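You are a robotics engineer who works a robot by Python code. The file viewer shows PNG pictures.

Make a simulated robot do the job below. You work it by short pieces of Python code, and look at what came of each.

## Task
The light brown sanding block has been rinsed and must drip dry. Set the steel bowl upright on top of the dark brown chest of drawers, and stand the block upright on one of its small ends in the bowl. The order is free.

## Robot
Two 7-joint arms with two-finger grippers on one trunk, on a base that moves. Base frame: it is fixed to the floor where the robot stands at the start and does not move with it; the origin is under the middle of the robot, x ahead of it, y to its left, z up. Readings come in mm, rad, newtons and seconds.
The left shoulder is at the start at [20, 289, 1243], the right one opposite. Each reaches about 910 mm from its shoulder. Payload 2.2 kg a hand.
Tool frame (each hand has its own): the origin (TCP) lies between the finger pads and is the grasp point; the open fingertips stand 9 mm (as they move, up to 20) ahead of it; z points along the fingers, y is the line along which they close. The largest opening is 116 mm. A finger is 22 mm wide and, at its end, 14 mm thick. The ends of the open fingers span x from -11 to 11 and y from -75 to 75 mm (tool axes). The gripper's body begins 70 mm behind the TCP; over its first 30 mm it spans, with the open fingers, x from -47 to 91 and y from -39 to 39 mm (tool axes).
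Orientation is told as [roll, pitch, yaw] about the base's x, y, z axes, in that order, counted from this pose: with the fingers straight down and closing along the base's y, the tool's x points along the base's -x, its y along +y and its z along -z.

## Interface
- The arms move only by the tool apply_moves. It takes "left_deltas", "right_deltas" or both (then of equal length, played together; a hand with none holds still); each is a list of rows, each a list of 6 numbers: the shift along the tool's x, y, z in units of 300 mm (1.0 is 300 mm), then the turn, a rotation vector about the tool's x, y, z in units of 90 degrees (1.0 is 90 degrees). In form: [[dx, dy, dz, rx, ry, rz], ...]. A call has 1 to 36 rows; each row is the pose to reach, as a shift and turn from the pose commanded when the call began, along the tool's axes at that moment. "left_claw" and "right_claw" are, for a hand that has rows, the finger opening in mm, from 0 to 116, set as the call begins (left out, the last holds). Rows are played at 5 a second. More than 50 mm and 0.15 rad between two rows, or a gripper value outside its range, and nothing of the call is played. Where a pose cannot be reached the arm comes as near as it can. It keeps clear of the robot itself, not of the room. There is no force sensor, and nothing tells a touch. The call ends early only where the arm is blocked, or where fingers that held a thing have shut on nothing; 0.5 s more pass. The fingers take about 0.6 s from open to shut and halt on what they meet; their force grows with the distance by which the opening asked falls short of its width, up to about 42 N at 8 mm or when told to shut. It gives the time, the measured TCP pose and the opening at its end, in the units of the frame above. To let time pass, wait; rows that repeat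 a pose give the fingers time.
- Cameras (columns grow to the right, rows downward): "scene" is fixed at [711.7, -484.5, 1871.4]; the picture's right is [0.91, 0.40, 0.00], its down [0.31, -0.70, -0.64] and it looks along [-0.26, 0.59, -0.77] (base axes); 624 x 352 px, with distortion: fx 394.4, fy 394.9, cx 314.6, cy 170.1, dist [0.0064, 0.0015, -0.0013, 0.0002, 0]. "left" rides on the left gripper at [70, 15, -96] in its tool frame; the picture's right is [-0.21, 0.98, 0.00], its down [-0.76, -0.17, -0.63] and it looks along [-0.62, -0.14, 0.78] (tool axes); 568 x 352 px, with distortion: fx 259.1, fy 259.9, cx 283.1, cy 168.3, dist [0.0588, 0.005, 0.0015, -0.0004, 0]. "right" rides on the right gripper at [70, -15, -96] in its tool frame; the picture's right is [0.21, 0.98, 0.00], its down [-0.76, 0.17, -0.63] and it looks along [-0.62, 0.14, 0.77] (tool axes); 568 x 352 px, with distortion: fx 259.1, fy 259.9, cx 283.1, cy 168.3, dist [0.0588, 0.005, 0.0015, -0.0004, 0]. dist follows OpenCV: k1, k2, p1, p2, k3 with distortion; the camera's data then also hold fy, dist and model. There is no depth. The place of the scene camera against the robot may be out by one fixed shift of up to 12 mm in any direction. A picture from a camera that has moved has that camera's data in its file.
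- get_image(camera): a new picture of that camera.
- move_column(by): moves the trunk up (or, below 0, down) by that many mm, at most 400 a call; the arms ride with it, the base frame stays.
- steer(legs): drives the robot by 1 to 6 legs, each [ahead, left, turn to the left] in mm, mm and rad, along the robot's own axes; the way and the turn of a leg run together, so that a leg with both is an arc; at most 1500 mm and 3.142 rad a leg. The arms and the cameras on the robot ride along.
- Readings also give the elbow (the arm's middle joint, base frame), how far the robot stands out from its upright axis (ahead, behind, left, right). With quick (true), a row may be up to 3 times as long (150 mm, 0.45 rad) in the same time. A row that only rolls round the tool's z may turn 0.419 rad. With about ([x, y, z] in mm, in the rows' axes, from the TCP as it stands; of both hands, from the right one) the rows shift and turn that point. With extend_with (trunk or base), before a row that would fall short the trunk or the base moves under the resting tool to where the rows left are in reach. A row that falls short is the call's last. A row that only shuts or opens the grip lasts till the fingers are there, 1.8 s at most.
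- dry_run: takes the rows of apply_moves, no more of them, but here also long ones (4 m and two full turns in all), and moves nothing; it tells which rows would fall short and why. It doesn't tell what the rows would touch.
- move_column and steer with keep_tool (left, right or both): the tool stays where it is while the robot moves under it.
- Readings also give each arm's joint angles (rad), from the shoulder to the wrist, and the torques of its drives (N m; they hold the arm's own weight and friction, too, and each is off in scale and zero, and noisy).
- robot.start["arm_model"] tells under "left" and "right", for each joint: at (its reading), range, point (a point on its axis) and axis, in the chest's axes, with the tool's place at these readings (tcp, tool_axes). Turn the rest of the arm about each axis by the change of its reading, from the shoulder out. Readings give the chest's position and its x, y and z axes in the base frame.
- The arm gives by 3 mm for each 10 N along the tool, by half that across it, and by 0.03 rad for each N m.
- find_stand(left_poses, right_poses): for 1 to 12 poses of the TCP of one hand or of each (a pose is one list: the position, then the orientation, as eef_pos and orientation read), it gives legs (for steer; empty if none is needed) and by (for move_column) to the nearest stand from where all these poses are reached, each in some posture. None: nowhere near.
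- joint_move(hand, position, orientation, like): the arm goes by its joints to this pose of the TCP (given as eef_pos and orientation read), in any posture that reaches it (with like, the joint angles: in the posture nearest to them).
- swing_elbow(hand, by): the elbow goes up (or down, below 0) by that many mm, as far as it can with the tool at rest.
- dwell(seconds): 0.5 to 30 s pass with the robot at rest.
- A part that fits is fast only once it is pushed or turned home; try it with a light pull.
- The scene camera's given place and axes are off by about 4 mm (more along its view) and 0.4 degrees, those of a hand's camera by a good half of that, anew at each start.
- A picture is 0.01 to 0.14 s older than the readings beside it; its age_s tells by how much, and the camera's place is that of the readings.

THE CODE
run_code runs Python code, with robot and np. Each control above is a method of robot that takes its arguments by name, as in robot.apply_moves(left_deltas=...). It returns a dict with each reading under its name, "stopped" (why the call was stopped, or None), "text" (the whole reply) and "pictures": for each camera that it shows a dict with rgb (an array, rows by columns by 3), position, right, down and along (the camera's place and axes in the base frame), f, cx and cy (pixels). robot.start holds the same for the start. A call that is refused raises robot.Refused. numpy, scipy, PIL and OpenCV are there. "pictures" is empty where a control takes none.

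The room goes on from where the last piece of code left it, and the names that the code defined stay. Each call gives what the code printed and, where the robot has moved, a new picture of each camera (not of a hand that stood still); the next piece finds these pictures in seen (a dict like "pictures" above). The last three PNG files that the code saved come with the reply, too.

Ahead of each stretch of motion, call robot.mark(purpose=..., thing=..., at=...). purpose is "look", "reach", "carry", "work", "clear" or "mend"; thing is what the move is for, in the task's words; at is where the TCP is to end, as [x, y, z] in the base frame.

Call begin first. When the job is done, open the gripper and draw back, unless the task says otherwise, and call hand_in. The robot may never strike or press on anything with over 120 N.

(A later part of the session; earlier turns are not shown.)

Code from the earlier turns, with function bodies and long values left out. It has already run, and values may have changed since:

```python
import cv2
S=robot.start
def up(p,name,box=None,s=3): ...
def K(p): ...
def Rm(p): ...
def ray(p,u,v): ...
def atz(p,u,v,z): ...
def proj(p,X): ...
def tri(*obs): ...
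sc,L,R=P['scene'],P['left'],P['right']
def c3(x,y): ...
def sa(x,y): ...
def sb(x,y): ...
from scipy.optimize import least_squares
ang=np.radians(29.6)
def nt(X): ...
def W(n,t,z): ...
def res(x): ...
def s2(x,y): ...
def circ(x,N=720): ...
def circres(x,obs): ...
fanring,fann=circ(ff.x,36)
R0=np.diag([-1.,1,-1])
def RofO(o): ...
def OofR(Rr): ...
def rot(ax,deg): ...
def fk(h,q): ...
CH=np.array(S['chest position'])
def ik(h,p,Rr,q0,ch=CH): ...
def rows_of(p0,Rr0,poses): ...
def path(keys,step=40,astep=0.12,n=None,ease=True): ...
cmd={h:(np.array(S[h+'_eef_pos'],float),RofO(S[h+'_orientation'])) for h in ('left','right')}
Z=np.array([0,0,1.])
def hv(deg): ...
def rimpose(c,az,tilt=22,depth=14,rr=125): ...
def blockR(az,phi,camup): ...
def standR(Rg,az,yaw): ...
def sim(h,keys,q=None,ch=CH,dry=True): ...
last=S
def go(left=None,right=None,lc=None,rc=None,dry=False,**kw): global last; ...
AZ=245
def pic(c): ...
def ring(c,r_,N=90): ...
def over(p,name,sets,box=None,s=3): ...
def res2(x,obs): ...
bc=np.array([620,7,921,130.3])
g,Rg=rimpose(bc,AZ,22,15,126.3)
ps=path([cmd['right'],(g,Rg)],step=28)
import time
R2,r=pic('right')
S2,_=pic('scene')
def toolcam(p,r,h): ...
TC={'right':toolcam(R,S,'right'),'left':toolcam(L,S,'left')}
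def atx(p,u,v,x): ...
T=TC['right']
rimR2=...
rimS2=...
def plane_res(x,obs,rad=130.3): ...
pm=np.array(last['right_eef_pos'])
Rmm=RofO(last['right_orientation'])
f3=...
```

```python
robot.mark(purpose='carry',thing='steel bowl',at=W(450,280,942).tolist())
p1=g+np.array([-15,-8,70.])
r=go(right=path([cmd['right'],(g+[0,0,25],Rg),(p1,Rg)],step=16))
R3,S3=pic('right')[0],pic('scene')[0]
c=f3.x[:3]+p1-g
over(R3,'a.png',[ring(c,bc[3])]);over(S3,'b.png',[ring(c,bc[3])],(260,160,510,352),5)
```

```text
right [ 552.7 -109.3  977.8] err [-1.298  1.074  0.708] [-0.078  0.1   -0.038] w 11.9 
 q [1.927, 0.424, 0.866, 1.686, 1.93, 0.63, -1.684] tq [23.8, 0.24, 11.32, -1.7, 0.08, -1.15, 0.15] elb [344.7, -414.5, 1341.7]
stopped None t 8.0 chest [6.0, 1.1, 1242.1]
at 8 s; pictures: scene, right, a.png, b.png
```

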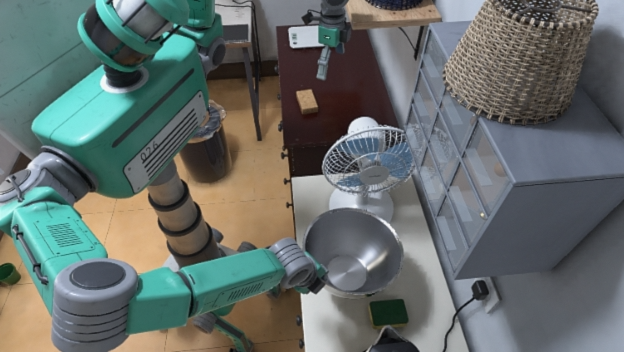

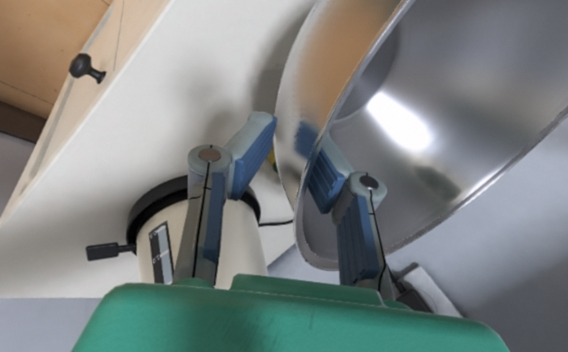

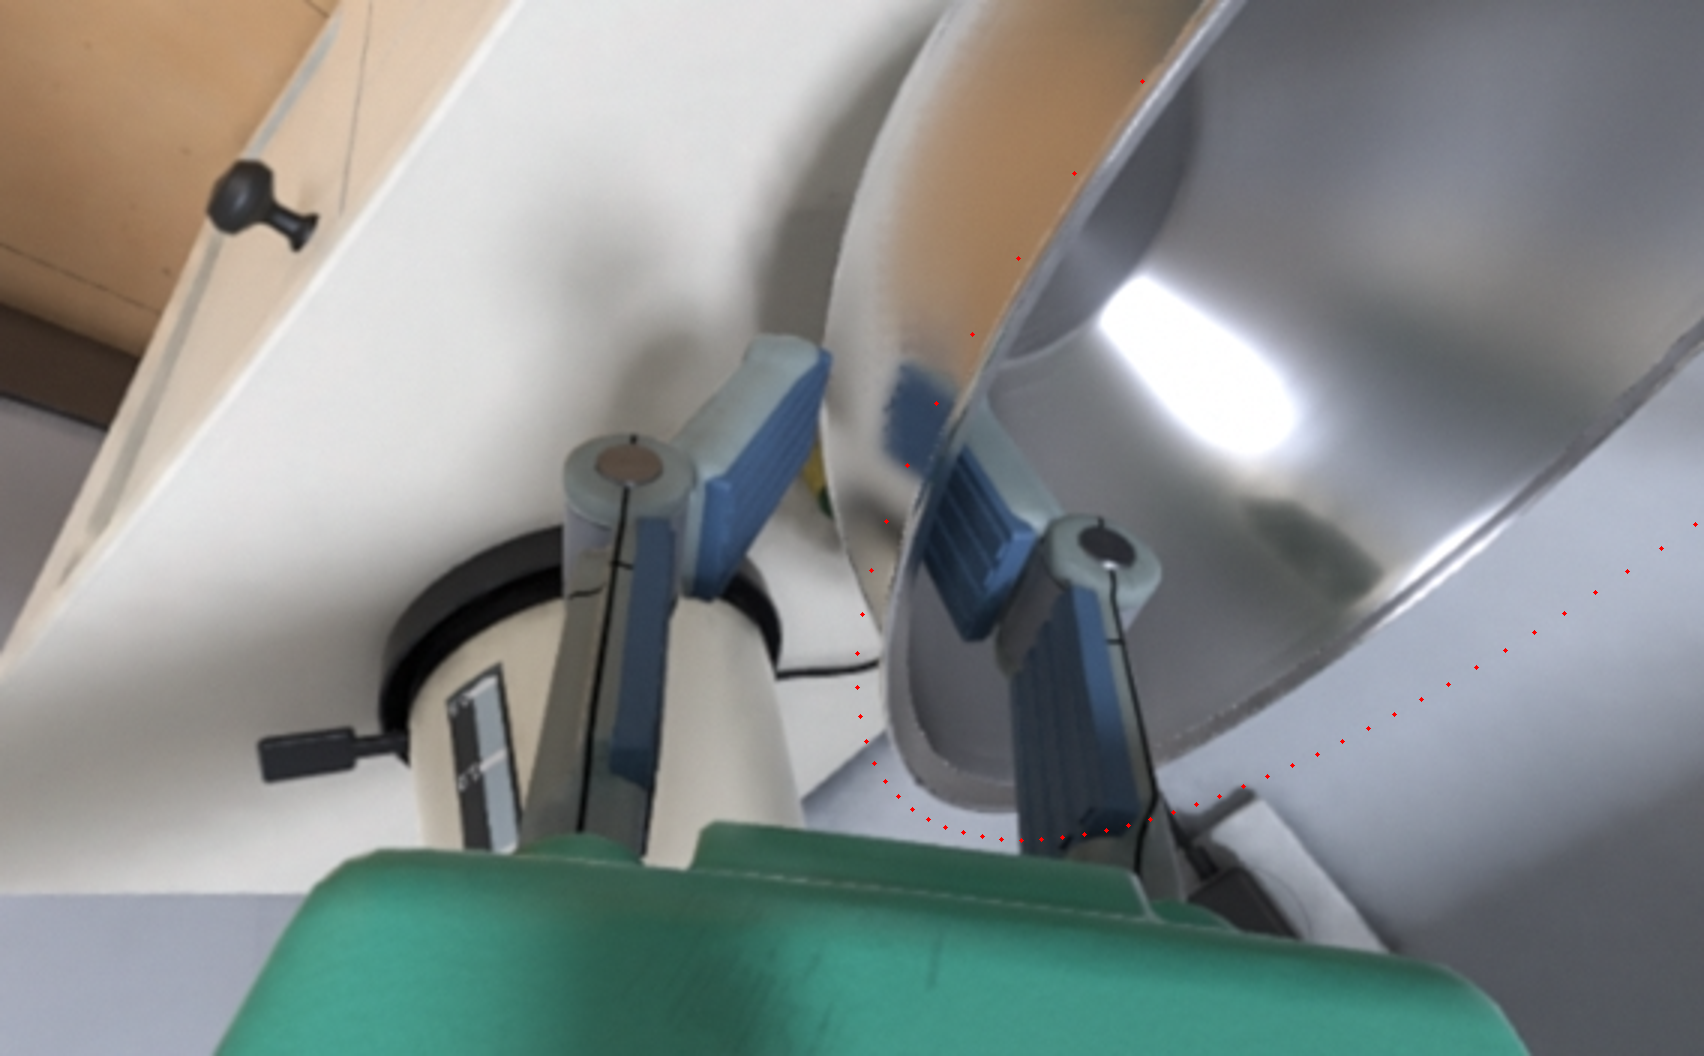

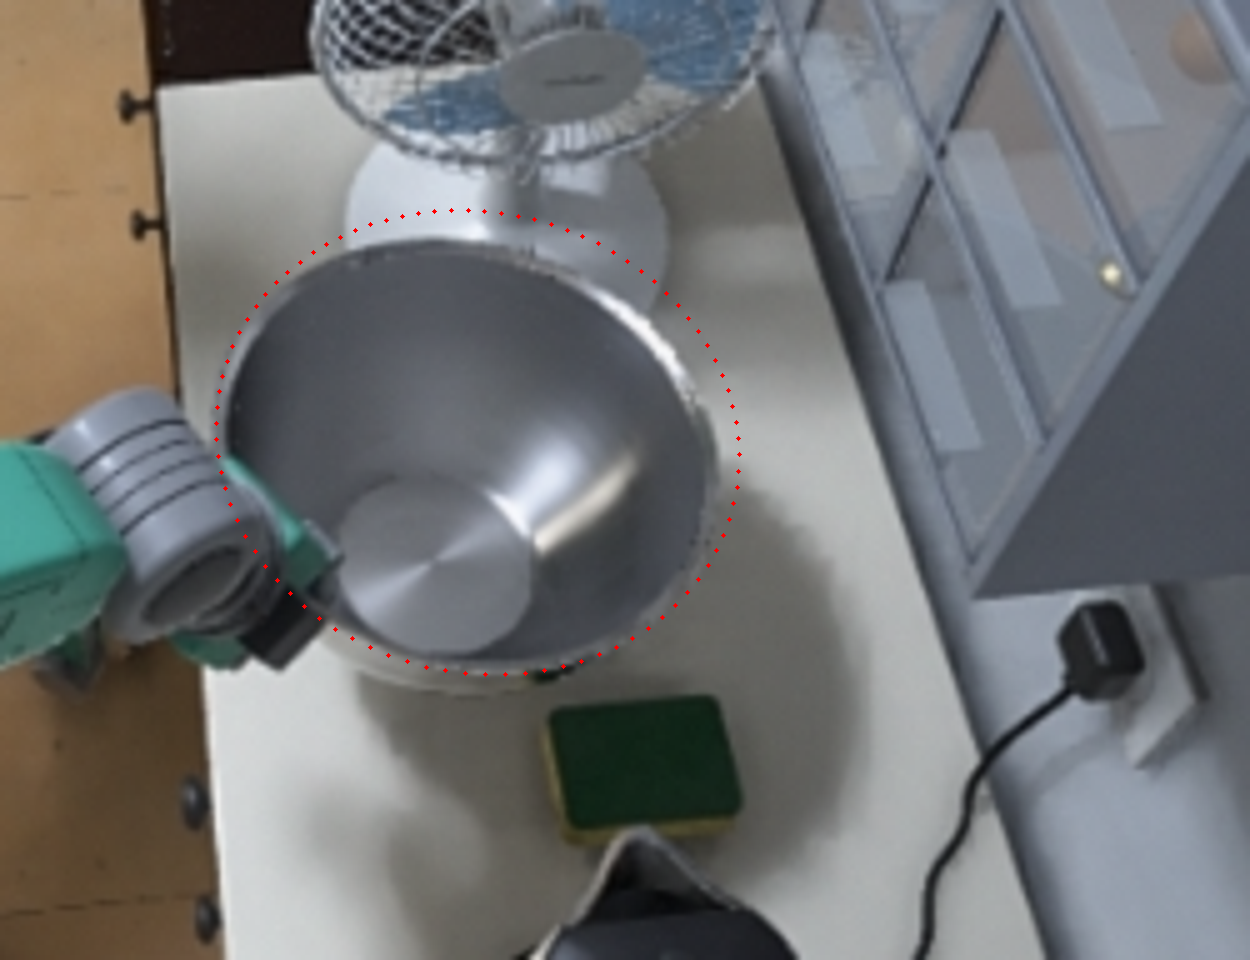

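```python
rimR3=[c3(*q) for q in [(1212,2),(1150,90),(1090,180),(1025,280),(975,375),(928,480),(897,570),(884,660),(897,750),(940,798),(1000,813),(1250,720),(1400,625),(1550,497),(1690,362)]]
rimS3=[sb(*q) for q in [(219,430),(245,345),(310,275),(380,246),(450,238),(540,252),(630,303),(692,375),(720,470),(703,555),(650,623),(575,662),(490,673),(410,660)]]
pm=np.array(last['right_eef_pos']);Rmm=RofO(last['right_orientation'])
f4=least_squares(plane_res,[600,7,980,0,0],args=([(R3,rimR3,1),(S3,rimS3,.4)],));print(f4.x,np.round(f4.fun,1))
o=hv(AZ);o[2]=-(f4.x[3:]@o[:2]);o/=np.linalg.norm(o);print('lip in tool',Rmm.T@(f4.x[:3]+130.3*o-pm))
print('tilt',np.degrees(np.arctan(np.hypot(*f4.x[3:]))),np.degrees(np.arctan2(f4.x[4],f4.x[3])))
time.sleep(1.0)
R3b=pic('right')[0]
d=np.abs(cv2.GaussianBlur(R3b['rgb'].astype(float),(3,3),0)-cv2.GaussianBlur(R3['rgb'].astype(float),(3,3),0)).mean(2);print(d.mean(),d.max())
```

```text
[605.434  11.555 979.232   0.015   0.115] [-1.2 -1.4 -1.4 -0.7 -0.5 -0.1  0.5  0.4  0.4 -0.  -0.7 -4.7  4.8  1.
 -2.5  0.6 -0.5 -0.4 -0.7 -0.9 -1.  -2.3 -3.  -3.  -2.2 -0.8  0.3  1.1
  1.5]
lip in tool [  3.299   8.011 -13.756]
tilt 6.611448106270474 82.41523900619016
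10.534429663325598 18.958333333333332
at 8 s; pictures: none, as the robot has not moved
```

```python
cb=Rg.T@(f4.x[:3]-pm)   # rim centre in tool frame
_,Rc=rimpose(bc,AZ,28.5)
pc=np.array([415,-120,1005.])-Rc@cb
psR=path([cmd['right'],(pc,Rc)],step=30)
pL=np.array([325,405,1180.]);RL=rot(Z,-15)@R0
psL=path([cmd['left'],(pL,RL)],n=len(psR))
print(pc,len(psR));go(left=psL,right=psR,dry=True)
def arc(leg,s):
    a,l,th=leg;u=th*s
    M=np.array([[np.sin(u),np.cos(u)-1],[1-np.cos(u),np.sin(u)]])/th
    return M@[a,l],u
th=ang+0.003;M=np.array([[np.sin(th),np.cos(th)-1],[1-np.cos(th),np.sin(th)]])/th
leg=list(np.linalg.solve(M,W(-115,160,0)[:2]))+[th];print(leg)
for s in np.linspace(0,1,11):
    d,u=arc(leg,s);Rz=rot(Z,np.degrees(u));d=np.r_[d,0]
    b=Rz@[415,-120,1005.]+d;rg=ring(b,136)
    print(round(s,1),nt(b).round(0),'fan',np.min(np.linalg.norm(rg[:,None]-fanring[None],axis=2)).round(0),'L',nt(Rz@pL+d).round(0),'wheels',[nt(Rz@[x,y,0]+d)[:2].round(0) for x,y in ((297,250),(297,-250),(-297,250))])
```

```text
[ 362.692 -239.94   988.655] 10
every row is in reach
[np.float64(-153.5899460254327), np.float64(126.9670007890313), np.float64(0.5196174585903216)]
0.0 [ 302. -309. 1005.] fan 148.0 L [ 483.  192. 1180.] wheels [array([382.,  71.]), array([ 135., -364.]), array([-135.,  364.])]
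0.1 [ 310. -275. 1005.] fan 117.0 L [ 464.  235. 1180.] wheels [array([370., 109.]), array([ 146., -338.]), array([-161.,  375.])]
0.2 [ 316. -240. 1005.] fan 88.0 L [ 444.  277. 1180.] wheels [array([356., 146.]), array([ 156., -312.]), array([-188.,  385.])]
0.3 [ 320. -205. 1005.] fan 63.0 L [ 422.  318. 1180.] wheels [array([341., 183.]), array([ 164., -285.]), array([-215.,  393.])]
0.4 [ 323. -169. 1005.] fan 43.0 L [ 397.  358. 1180.] wheels [array([323., 219.]), array([ 171., -257.]), array([-243.,  399.])]
0.5 [ 324. -134. 1005.] fan 32.0 L [ 370.  397. 1180.] wheels [array([304., 254.]), array([ 177., -230.]), array([-271.,  405.])]
0.6 [ 323.  -99. 1005.] fan 28.0 L [ 341.  434. 1180.] wheels [array([283., 288.]), array([ 181., -202.]), array([-299.,  409.])]
0.7 [ 320.  -63. 1005.] fan 32.0 L [ 311.  469. 1180.] wheels [array([260., 320.]), array([ 184., -174.]), array([-327.,  411.])]
0.8 [ 315.  -28. 1005.] fan 44.0 L [ 279.  503. 1180.] wheels [array([235., 352.]), array([ 185., -146.]), array([-356.,  412.])]
0.9 [ 309.    7. 1005.] fan 64.0 L [ 244.  536. 1180.] wheels [array([209., 382.]), array([ 184., -117.]), array([-384.,  411.])]
1.0 [ 300.   41. 1005.] fan 89.0 L [ 209.  566. 1180.] wheels [array([181., 411.]), array([183., -89.]), array([-413.,  409.])]
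at 8 s; pictures: scene
```

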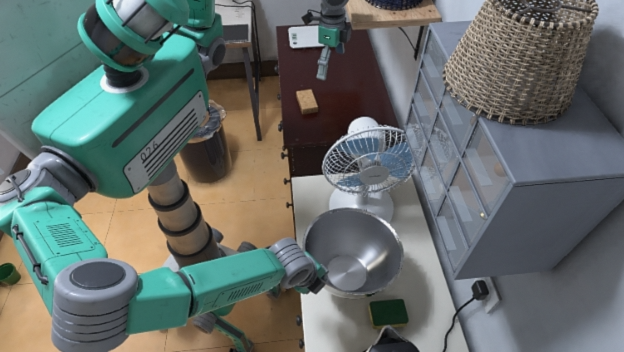

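```python
bcar=np.array([392,-175,985.])
pc=bcar-Rc@cb
psR=path([cmd['right'],(pc,Rc)],step=32)
psL=path([cmd['left'],(pL,RL)],n=len(psR))
print(pc,len(psR));go(left=psL,right=psR,dry=True)
sim('right',[cmd['right'],(pc,Rc)],q=last['right_joint angles'],dry=False)
leg=[float(x) for x in list(np.linalg.solve(M,W(-125,165,0)[:2]))+[th]];print(leg)
for s in np.linspace(0,1,11):
    d,u=arc(leg,s);Rz=rot(Z,np.degrees(u));d=np.r_[d,0]
    b=Rz@bcar+d;rg=ring(b,136)
    print(round(s,1),nt(b).round(0),'fan',np.min(np.linalg.norm(rg[:,None]-fanring[None],axis=2)).round(0))
d,u=arc(leg,1);Rz=rot(Z,np.degrees(u));d=np.r_[d,0]
foot=np.array([Rz@[x,y,0]+d for x in np.linspace(-300,300,13) for y in np.linspace(-260,260,11) if abs(x)==300 or abs(y)==260])
over(S3,'a.png',[foot],None,2)
```

```text
[ 339.692 -294.94   968.655] 11
every row is in reach
   [ 340. -295.  969.] [ 2.37  1.22  0.31  2.42  1.42  0.57 -1.65] 0.0 elb [ 135. -627. 1320.] wr [ 298. -385. 1151.]
[-164.65605215700649, 129.28911171916764, 0.5196174585903216]
0.0 [ 254. -346.  985.] fan 208.0
0.1 [ 264. -313.  985.] fan 179.0
0.2 [ 271. -280.  985.] fan 151.0
0.3 [ 277. -246.  985.] fan 126.0
0.4 [ 281. -212.  985.] fan 105.0
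0.5 [ 283. -178.  985.] fan 88.0
0.6 [ 283. -144.  985.] fan 78.0
0.7 [ 282. -110.  985.] fan 73.0
0.8 [279. -76. 985.] fan 76.0
0.9 [274. -42. 985.] fan 84.0
1.0 [268.  -9. 985.] fan 99.0
at 8 s; pictures: scene, a.png
```

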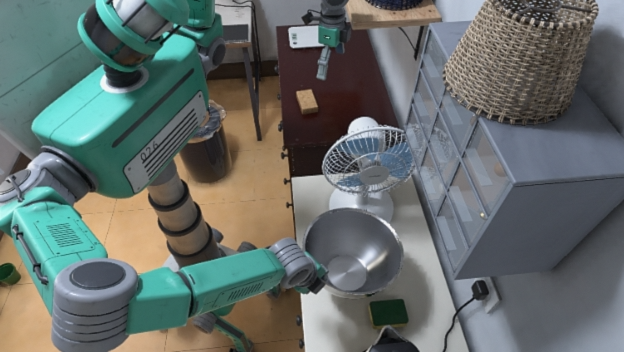

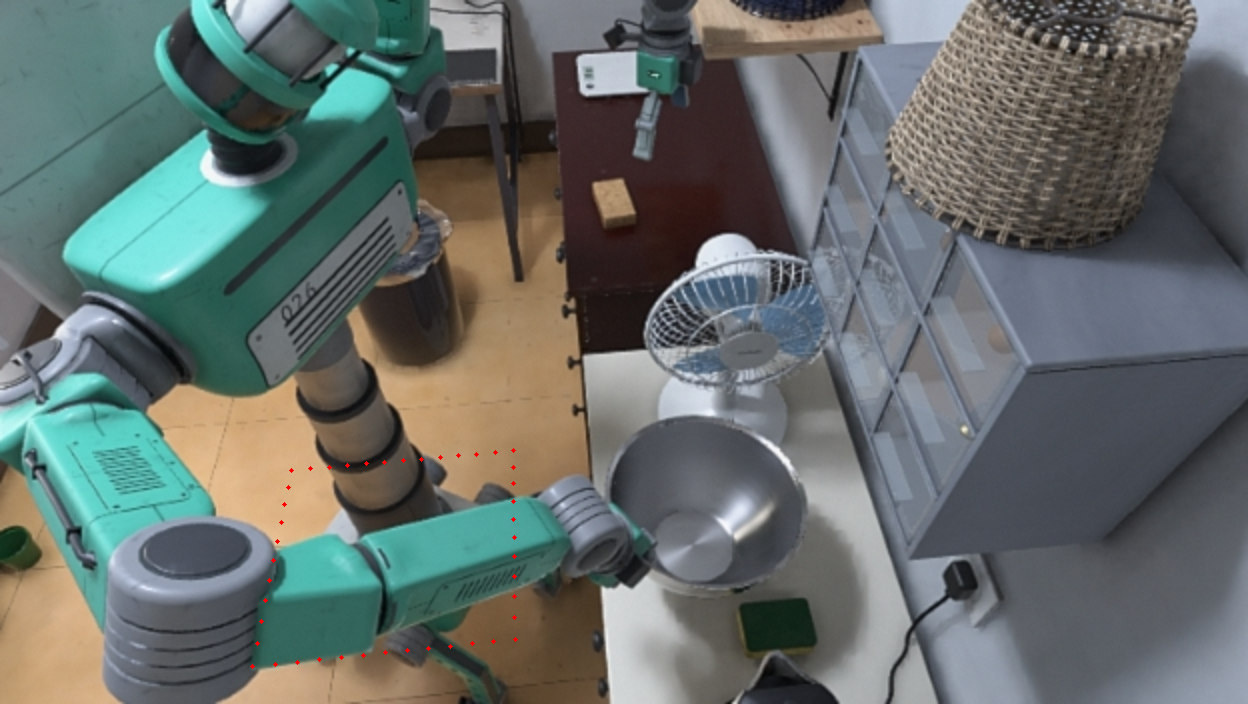

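```python
r=go(left=psL,right=psR)
assert r['stopped'] is None and r['right_gripper_width']>8
before=r
r=last=robot.steer(legs=[leg]);print(r['text'])
```

```text
left [ 324.3  407.1 1179.1] err [-0.7  2.1 -0.9] [0.059 0.222 0.332] w 114.3 
 q [2.967, -0.164, -0.504, 2.264, 0.311, -0.827, -0.955] tq [10.55, -0.94, -2.21, -7.72, 0.05, -0.03, 0.17] elb [111.0, 241.2, 1591.8]
right [ 338.8 -294.4  969.9] err [-0.892  0.54   1.245] [-0.205  0.159 -0.095] w 11.9 
 q [2.421, 1.194, 0.267, 2.433, 1.408, 0.55, -1.625] tq [11.6, -7.9, 8.59, 2.22, 0.1, -1.46, 0.11] elb [134.2, -623.7, 1328.3]
stopped None t 11.3 chest [3.9, -2.6, 1241.2]
t: 13.8
left_eef_pos: [-114.4, 595.3, 1178.9]
left_orientation: [-0.001, 0.005, 0.27]
left_gripper_width: 114.3
left_joint angles: [2.967, -0.164, -0.506, 2.264, 0.311, -0.827, -0.955]
left_joint torques: [10.21, -0.8, -2.54, -7.56, 0.0, 0.02, 0.11]
left_elbow: [-218.5, 346.8, 1595.3]
right_eef_pos: [249.5, -2.8, 971.1]
right_orientation: [0.498, -0.004, 0.087]
right_gripper_width: 11.9
right_joint angles: [2.421, 1.199, 0.267, 2.435, 1.396, 0.546, -1.621]
right_joint torques: [11.25, -7.82, 8.63, 2.66, 0.05, -1.45, 0.2]
right_elbow: [240.2, -392.0, 1329.5]
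trunk travel left (down, up): [-386.0, 104.0]
robot x, y, heading: [-190.7, 78.9, 0.522]
stands out: [384.0, 314.0, 482.0, 708.0]
chest position: [-188.4, 82.1, 1242.3]
chest axes: [[0.8652, 0.5014, -0.0028], [-0.5014, 0.8652, 0.0014], [0.0032, 0.0002, 1.0]]
at 14 s; pictures: scene, right, left
```

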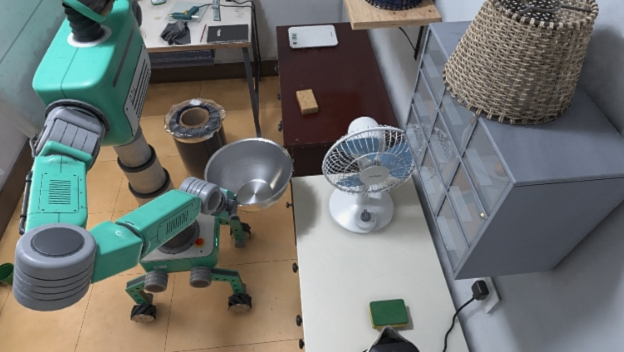

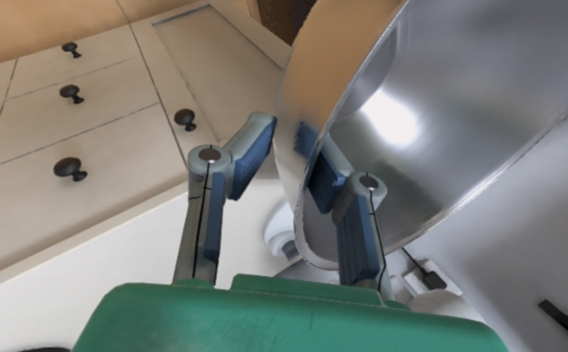

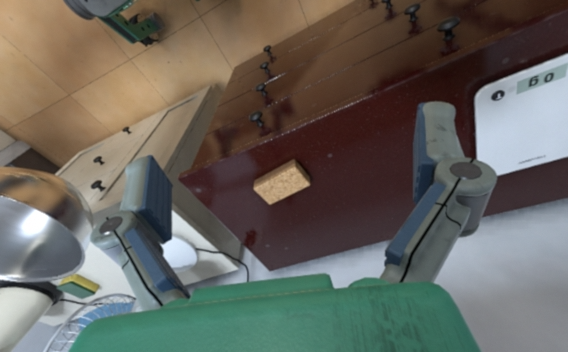

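```python
L4,S4,R4=seen['left'],seen['scene'],seen['right'];r4=last
# carry the commanded poses along with the base
b0=np.array(before['robot x, y, heading']);b1=np.array(last['robot x, y, heading']);print(b0,b1)
Rz=rot(Z,np.degrees(b1[2]-b0[2]))
for h in cmd:
    p,Rr=cmd[h];cmd[h]=(Rz@(p-[b0[0],b0[1],0])+[b1[0],b1[1],0],Rz@Rr);print(h,cmd[h][0],OofR(cmd[h][1]),last[h+'_eef_pos'],last[h+'_orientation'])
up(L4,'a.png',(240,145,330,215),14)
up(S4,'b.png',(285,80,335,122),22)
up(L4,'c.png',None,3)
```

```text
[ 0.9    0.8   -0.003] [-190.7     78.9      0.522]
left [-112.839  591.107 1180.   ] [0.    0.    0.263] [-114.4, 595.3, 1178.9] [-0.001, 0.005, 0.27]
right [250.694  -7.204 968.655] [0.497 0.    0.089] [249.5, -2.8, 971.1] [0.498, -0.004, 0.087]
at 14 s; pictures: a.png, b.png, c.png
```

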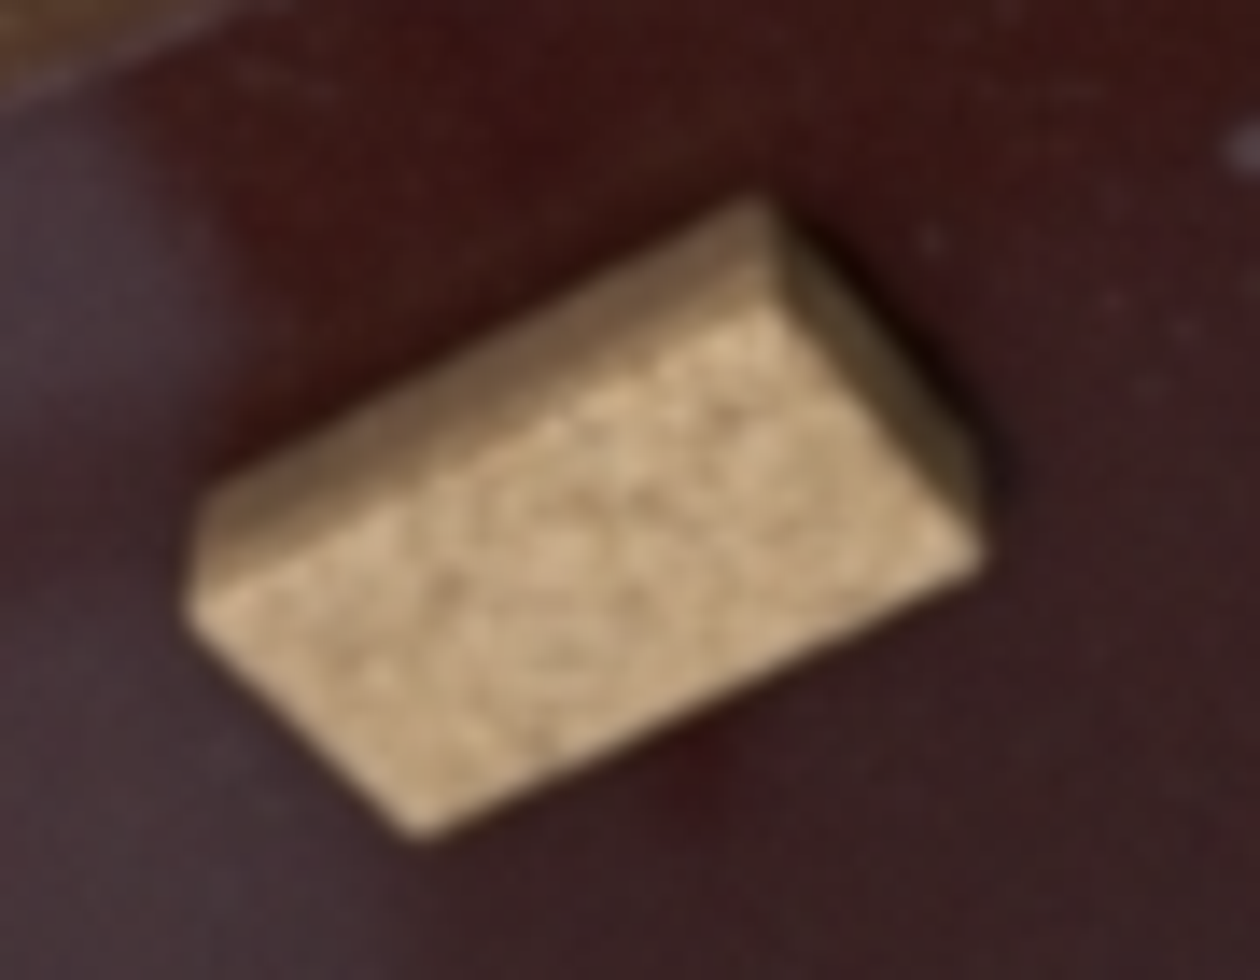

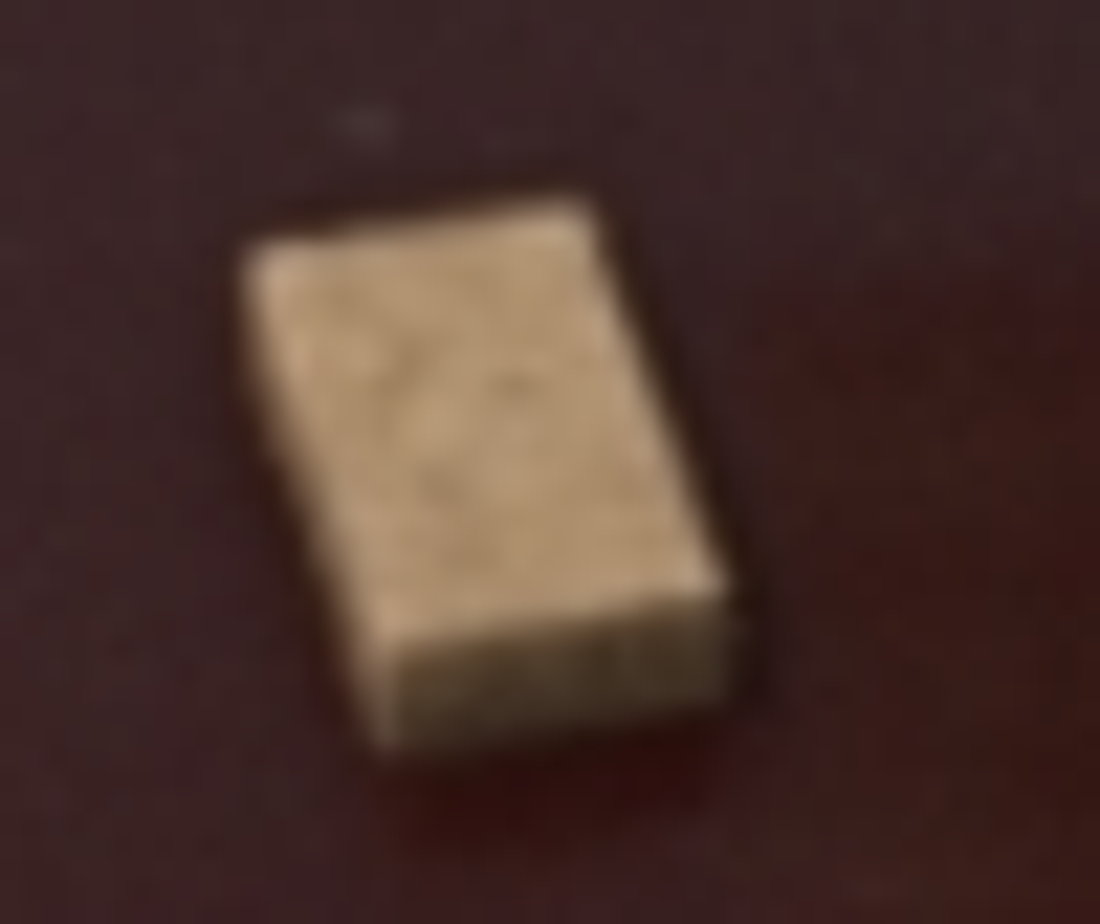

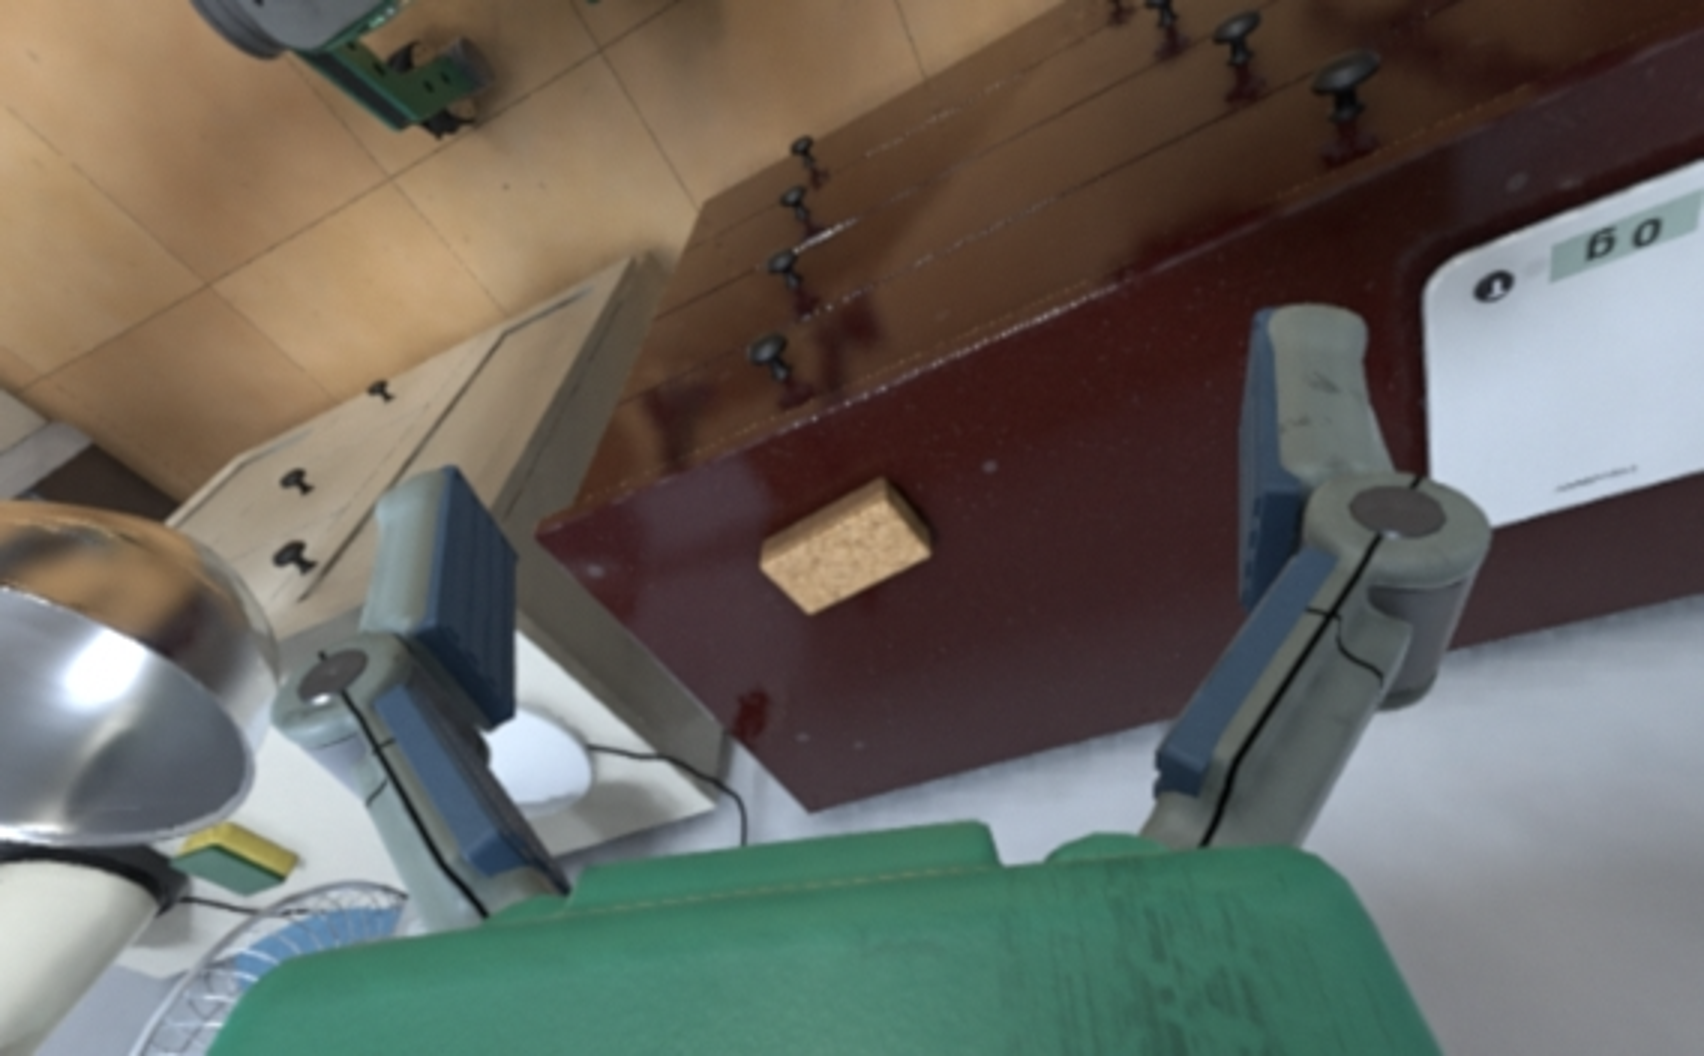

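```python
def cr(box,s): return lambda x,y:(box[0]+(x+.5)/s-.5,box[1]+(y+.5)/s-.5)
ca,cb_=cr((240,145),14),cr((285,80),22)
# corners: (along +t end =+1, toward wall=+1, top=1)
oL={(-1,-1,1):ca(180,615),(1,-1,1):ca(773,300),(1,1,1):ca(995,560),(-1,1,1):ca(420,850),(-1,-1,0):ca(200,495),(1,-1,0):ca(760,190),(1,1,0):ca(975,445)}
oS={(1,-1,1):cb_(243,247),(1,1,1):cb_(585,197),(-1,1,1):cb_(730,588),(-1,-1,1):cb_(378,648),(-1,-1,0):cb_(382,765),(-1,1,0):cb_(728,705)}
def corner(x,k):
    a=hv(x[3]);b=hv(x[3]-90);return x[:3]+a*k[0]*x[4]/2+b*k[1]*x[5]/2+Z*k[2]*x[6]
def boxres(x,obs): return np.concatenate([w*(proj(p,corner(x,k))[0]-q) for p,o,w in obs for k,q in o.items()])
fb=least_squares(boxres,[188,620,828,127,113,64,28],args=([(L4,oL,1),(S4,oS,1)],));print(fb.x,np.round(fb.fun,1),nt(fb.x[:3]))
for nm,a,b in (('back corner',(L,*c3(1197,334)),(L4,*c3(810,813))),('spot1',(L,*c3(1199,117)),(L4,*c3(803,737))),('spot2',(L,*c3(1303,112)),(L4,*c3(858,744))),('front corner',(sc,*sa(273,735)),(L4,*c3(536,537))),('spot3',(S4,*cb_(367,125)),(L4,*c3(990,467))),('cab',(L,*c3(1030,408)),(L4,*c3(715,806)))):
    X,e=tri(a,b);print(nm,nt(X),e[0])
```

```text
[196.09  608.547 841.383 127.562 109.217  62.079  27.446] [-0.3 -0.2 -0.3 -0.1 -0.4  0.1 -0.4 -0.7 -0.5 -0.1  0.2 -0.5  0.1 -0.1
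  0.8 -0.2  0.4 -0.3  0.4 -0.5  0.6 -0.7  0.6 -0.6  0.4 -0.4] [471.086 432.271 841.383]
back corner [808.702 219.376 834.   ] 1.0594988918452466
spot1 [684.002 279.357 836.651] 0.8915487014067763
spot2 [720.274 321.007 835.563] 0.1679884987249517
front corner [372.166 218.23  831.288] 3.9367503331036975
spot3 [458.186 550.368 841.719] 1.7395138868897346
cab [806.622  95.789 795.311] 0.36776713043310705
at 14 s; pictures: none, as the robot has not moved
```

```python
ZC=835.
fb2=least_squares(lambda y:boxres(np.r_[y[:2],ZC,y[2:]],[(L4,oL,1)]),np.delete(fb.x,2));bx=np.r_[fb2.x[:2],ZC,fb2.x[2:]];print(bx,nt(bx[:3]))
PHI=42
def blockgrasp(bx):
    return bx[:3]+hv(bx[3])*(bx[4]/2-16)+Z*23.5,blockR(bx[3]-180,PHI,False)
gb,Rb=blockgrasp(bx)
preb=gb-Rb[:,2]*45+Z*40
Rst=standR(Rb,bx[3]-180,-25)
def torob(k,r=None):
    r=r or last;A=np.array(r['chest axes']);return A@(k[0]-r['chest position'])+CH,A@k[1]
keys=[cmd['left'],(preb,Rb),(gb,Rb),(gb+Z*70,Rb),(W(440,640,1080),Rst),(W(495,410,1085),Rst),(W(495,410,936),Rst)]
sim('left',[torob(k) for k in keys],q=last['left_joint angles'],dry=False)
allp=sum([path(keys[i:i+2],n=n,ease=False) for i,n in enumerate((12,2,2,12,4,3))],[])
go(left=allp,dry=True)
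```

```text
[202.306 609.362 835.    127.891 110.506  62.991  27.987] [476.893 429.91  835.   ]
   [597. 330. 930.] [ 1.8   0.64  0.45  1.2   0.27 -0.91 -2.07] 0.0 elb [ 318.  496. 1285.] wr [ 576.  483. 1068.]
   [602. 297. 860.] [ 1.62  0.56  0.52  1.08  0.32 -0.87 -2.13] 0.0 elb [ 337.  470. 1231.] wr [581. 450. 998.]
   [602. 297. 930.] [ 1.81  0.6   0.46  1.23  0.29 -0.86 -2.05] 0.0 elb [ 326.  483. 1288.] wr [ 580.  450. 1068.]
   [ 572.  469. 1081.] [ 2.25 -0.33 -0.49  1.69 -0.29 -0.43 -1.63] 0.0 elb [ 309.  185. 1441.] wr [ 530.  336. 1235.]
   [ 625.  238. 1086.] [ 2.23 -0.4  -0.01  1.32 -0.59 -0.98 -1.19] 0.0 elb [ 303.  147. 1425.] wr [ 583.  106. 1241.]
   [625. 238. 937.] [ 1.92 -0.4  -0.06  1.21 -0.74 -0.88 -0.97] 0.0 elb [ 346.  148. 1328.] wr [ 584.  106. 1092.]
every row is in reach
at 14 s; pictures: scene
```

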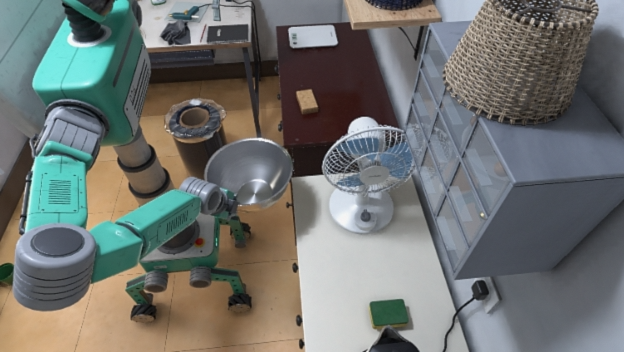

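```python
cmd['left']=((cmd['left'][0]+np.array(last['left_eef_pos']))/2,cmd['left'][1])
cmd['right']=((cmd['right'][0]+np.array(last['right_eef_pos']))/2,cmd['right'][1])
ps=path([cmd['left'],(preb,Rb)],step=42,astep=0.13);print(len(ps))
robot.mark(purpose='reach',thing='light brown sanding block',at=gb.tolist())
r=go(left=ps,lc=92)
L5=pic('left')[0];r5=r
def boxpts(x,n=6):
    out=[]
    ks=[(a,b,c) for a in(-1,1) for b in (-1,1) for c in (0,1)]
    for i,k in enumerate(ks):
        for l in ks[i+1:]:
            if sum(u!=v for u,v in zip(k,l))==1: out+=list(np.linspace(corner(x,k),corner(x,l),n))
    return np.array(out)
over(L5,'a.png',[boxpts(bx)])
```

```text
13
left [156.4 671.4 927.7] err [-1.261  4.669 -0.911] [-0.06   0.148  0.144] w 90.5 
 q [1.806, 0.668, 0.466, 1.204, 0.234, -0.913, -2.061] tq [22.3, -1.68, 5.86, -5.24, 0.58, -0.3, 0.12] elb [-173.4, 673.8, 1283.5]
stopped None t 17.0 chest [-186.4, 84.2, 1241.7]
at 17 s; pictures: scene, left, a.png
```

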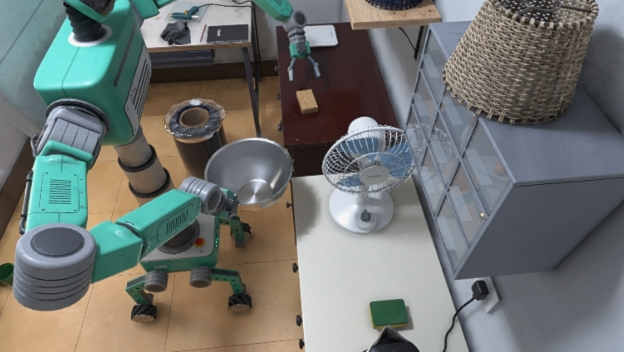

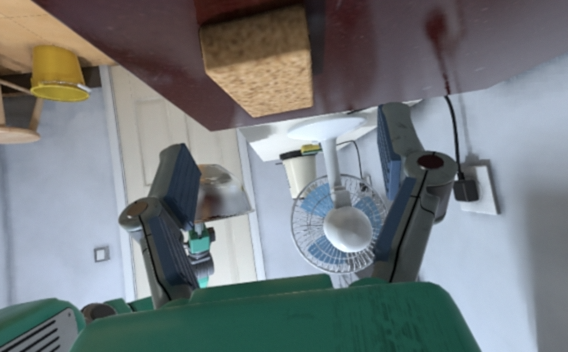

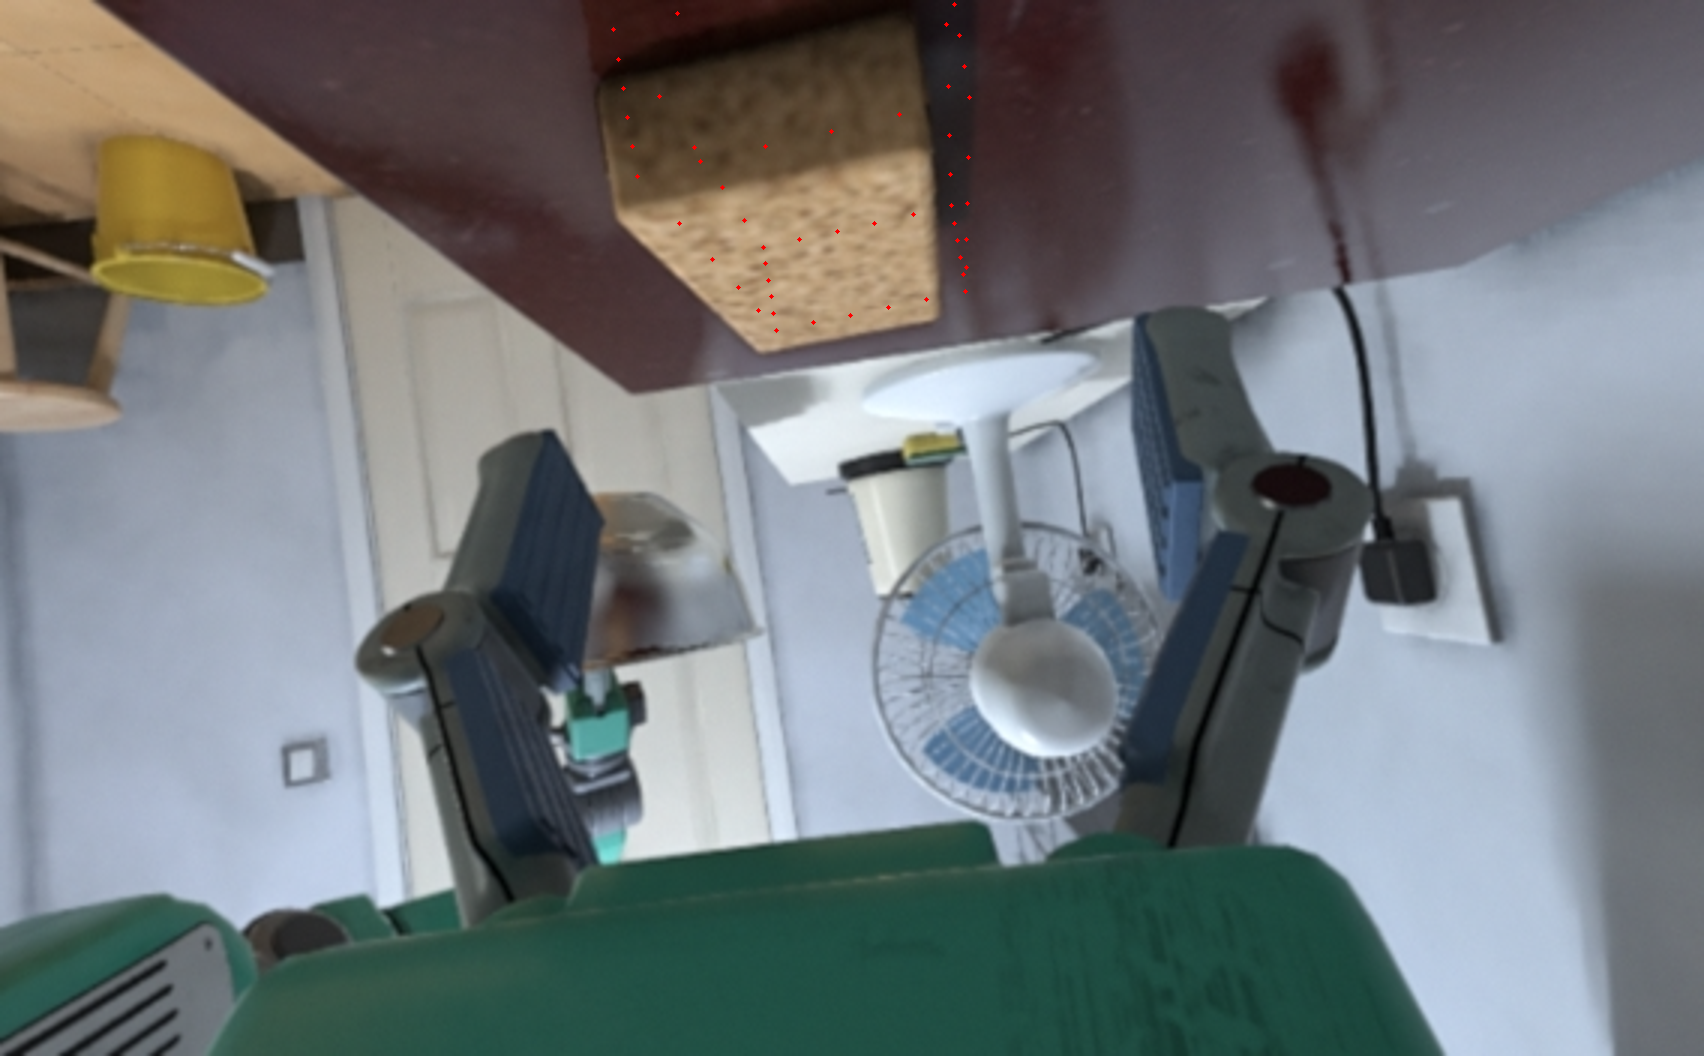

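```python
oL5={(1,-1,0):c3(598,78),(1,1,0):c3(912,10),(1,1,1):c3(933,146),(1,-1,1):c3(618,213),(-1,-1,1):c3(760,354),(-1,1,1):c3(939,318)}
for obs in ([(L4,oL,1),(L5,oL5,1)],[(L4,oL,1),(L5,oL5,1),(S4,oS,1)]):
    fb=least_squares(boxres,bx,args=(obs,));print(fb.x,np.round(fb.fun,1),nt(fb.x[:3]))
print(nt(tri((L5,*c3(632,394)),(L4,*c3(536,537)))[0]))
print('edge',[nt(atz(L5,*c3(*q),840)) for q in [(632,394),(1000,337),(1460,267),(100,0)]])
for p,r_ in ((L,S),(L4,r4),(L5,r5)): t_=toolcam(p,r_,'left');print(t_['position'],t_['along'])
over(L5,'a.png',[boxpts(fb.x)],(170,0,350,140),7)
T=TC['left']
for q,x in (((553,431),11),((604,520),-11),((487,597),11),((1135,320),11),((1172,480),11)): print(q,atx(T,*c3(*q),x))
```

```text
[194.605 608.583 846.088 126.762 107.884  58.864  25.025] [ 0.3  0.   0.3  0.8 -0.8  0.3 -0.9 -1.  -0.1  0.8  0.9  1.1 -0.3  0.7
 -0.3  1.  -0.3 -1.3  0.2 -0.1  0.1  0.4 -0.4 -0.5 -0.  -0.1] [469.812 433.036 846.088]
[195.297 607.494 845.406 126.789 108.642  59.294  25.185] [-0.4  0.1 -0.1  0.7 -1.2  0.3 -1.5 -0.9 -0.8  0.8  0.4  1.  -0.6  0.7
 -0.3  0.9 -0.2 -1.5  0.2 -0.2  0.1  0.3 -0.4 -0.6  0.1 -0.2  1.  -0.6
 -0.  -0.4 -0.4 -0.6  0.4 -1.1  0.4 -1.4 -0.4 -1. ] [469.876 431.747 845.406]
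[369.4   228.98  842.569]
edge [array([366.817, 220.792, 840.   ]), array([562.337, 219.379, 840.   ]), array([810.171, 204.741, 840.   ]), array([368.682, 504.905, 840.   ])]
[ 68.915  14.531 -95.5  ] [-0.617 -0.133  0.776]
[ 69.801  17.527 -98.17 ] [-0.62  -0.137  0.773]
[ 69.841  16.24  -95.284] [-0.618 -0.137  0.774]
(553, 431) [ 11.    -46.287   9.146]
(604, 520) [-11.    -48.378  13.197]
(487, 597) [ 11.    -43.079 -28.034]
(1135, 320) [11.    43.887  8.219]
(1172, 480) [ 11.     37.828 -27.74 ]
at 17 s; pictures: a.png
```

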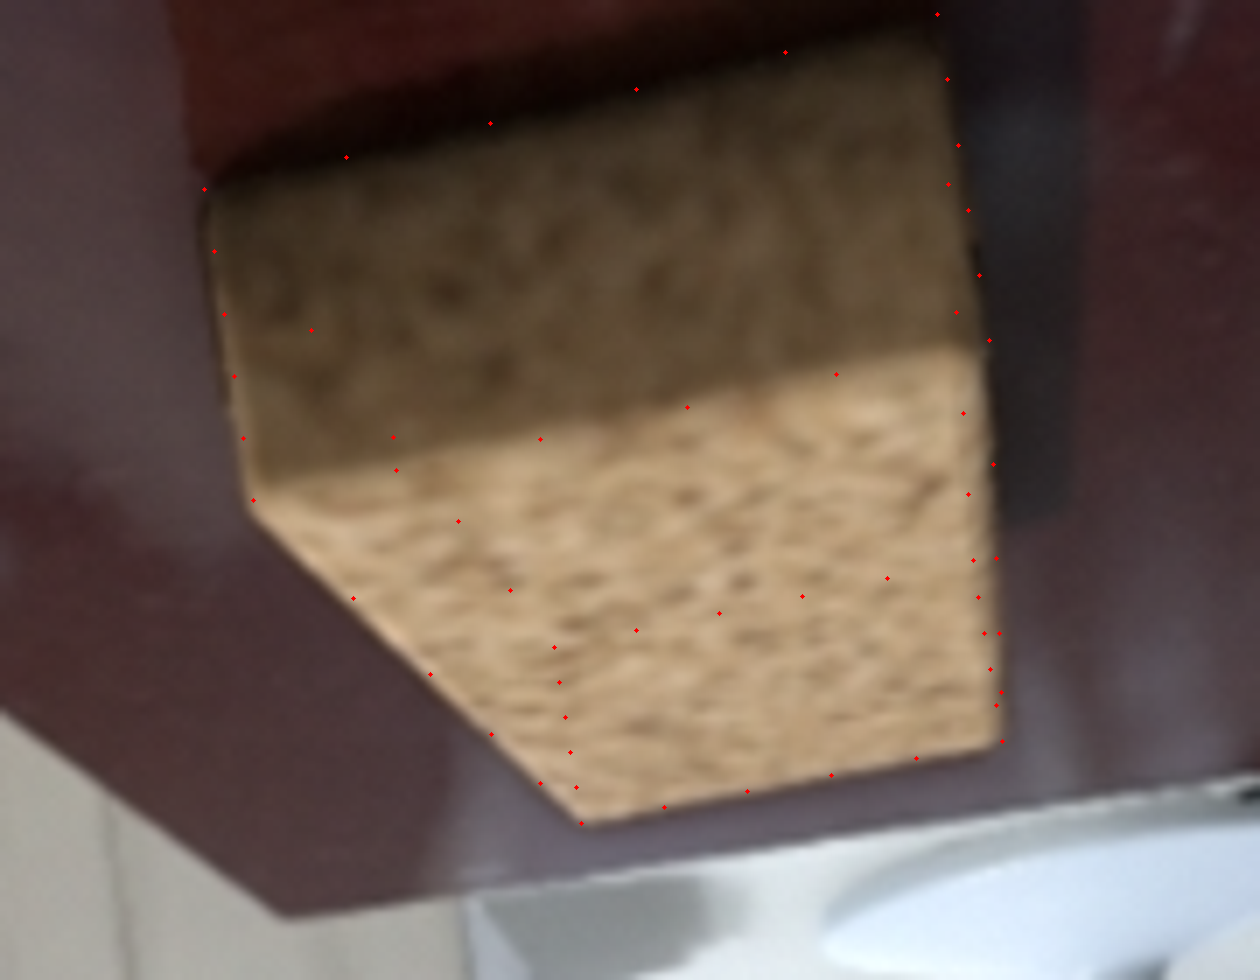

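```python
ZC=843.5
bx=np.array([196.8,607.5,ZC,127.0,109,60.3,26])
gb,Rb=blockgrasp(bx)
cmd['left']=((cmd['left'][0]*.4+.6*np.array(last['left_eef_pos'])),cmd['left'][1])
robot.mark(purpose='reach',thing='light brown sanding block',at=gb.tolist())
r=go(left=path([cmd['left'],(gb,Rb)],step=22))
L6=pic('left')[0];r6=r
over(L6,'a.png',[boxpts(bx)])
```

```text
left [171.5 638.7 866. ] err [-2.13   0.453 -1.   ] [-0.06   0.244  0.606] w 90.5 
 q [1.655, 0.607, 0.536, 1.155, 0.265, -0.84, -2.115] tq [23.58, -0.54, 5.52, -4.56, 0.63, -0.41, 0.15] elb [-151.3, 661.8, 1242.8]
stopped None t 19.0 chest [-186.2, 84.1, 1241.7]
at 19 s; pictures: scene, left, a.png
```

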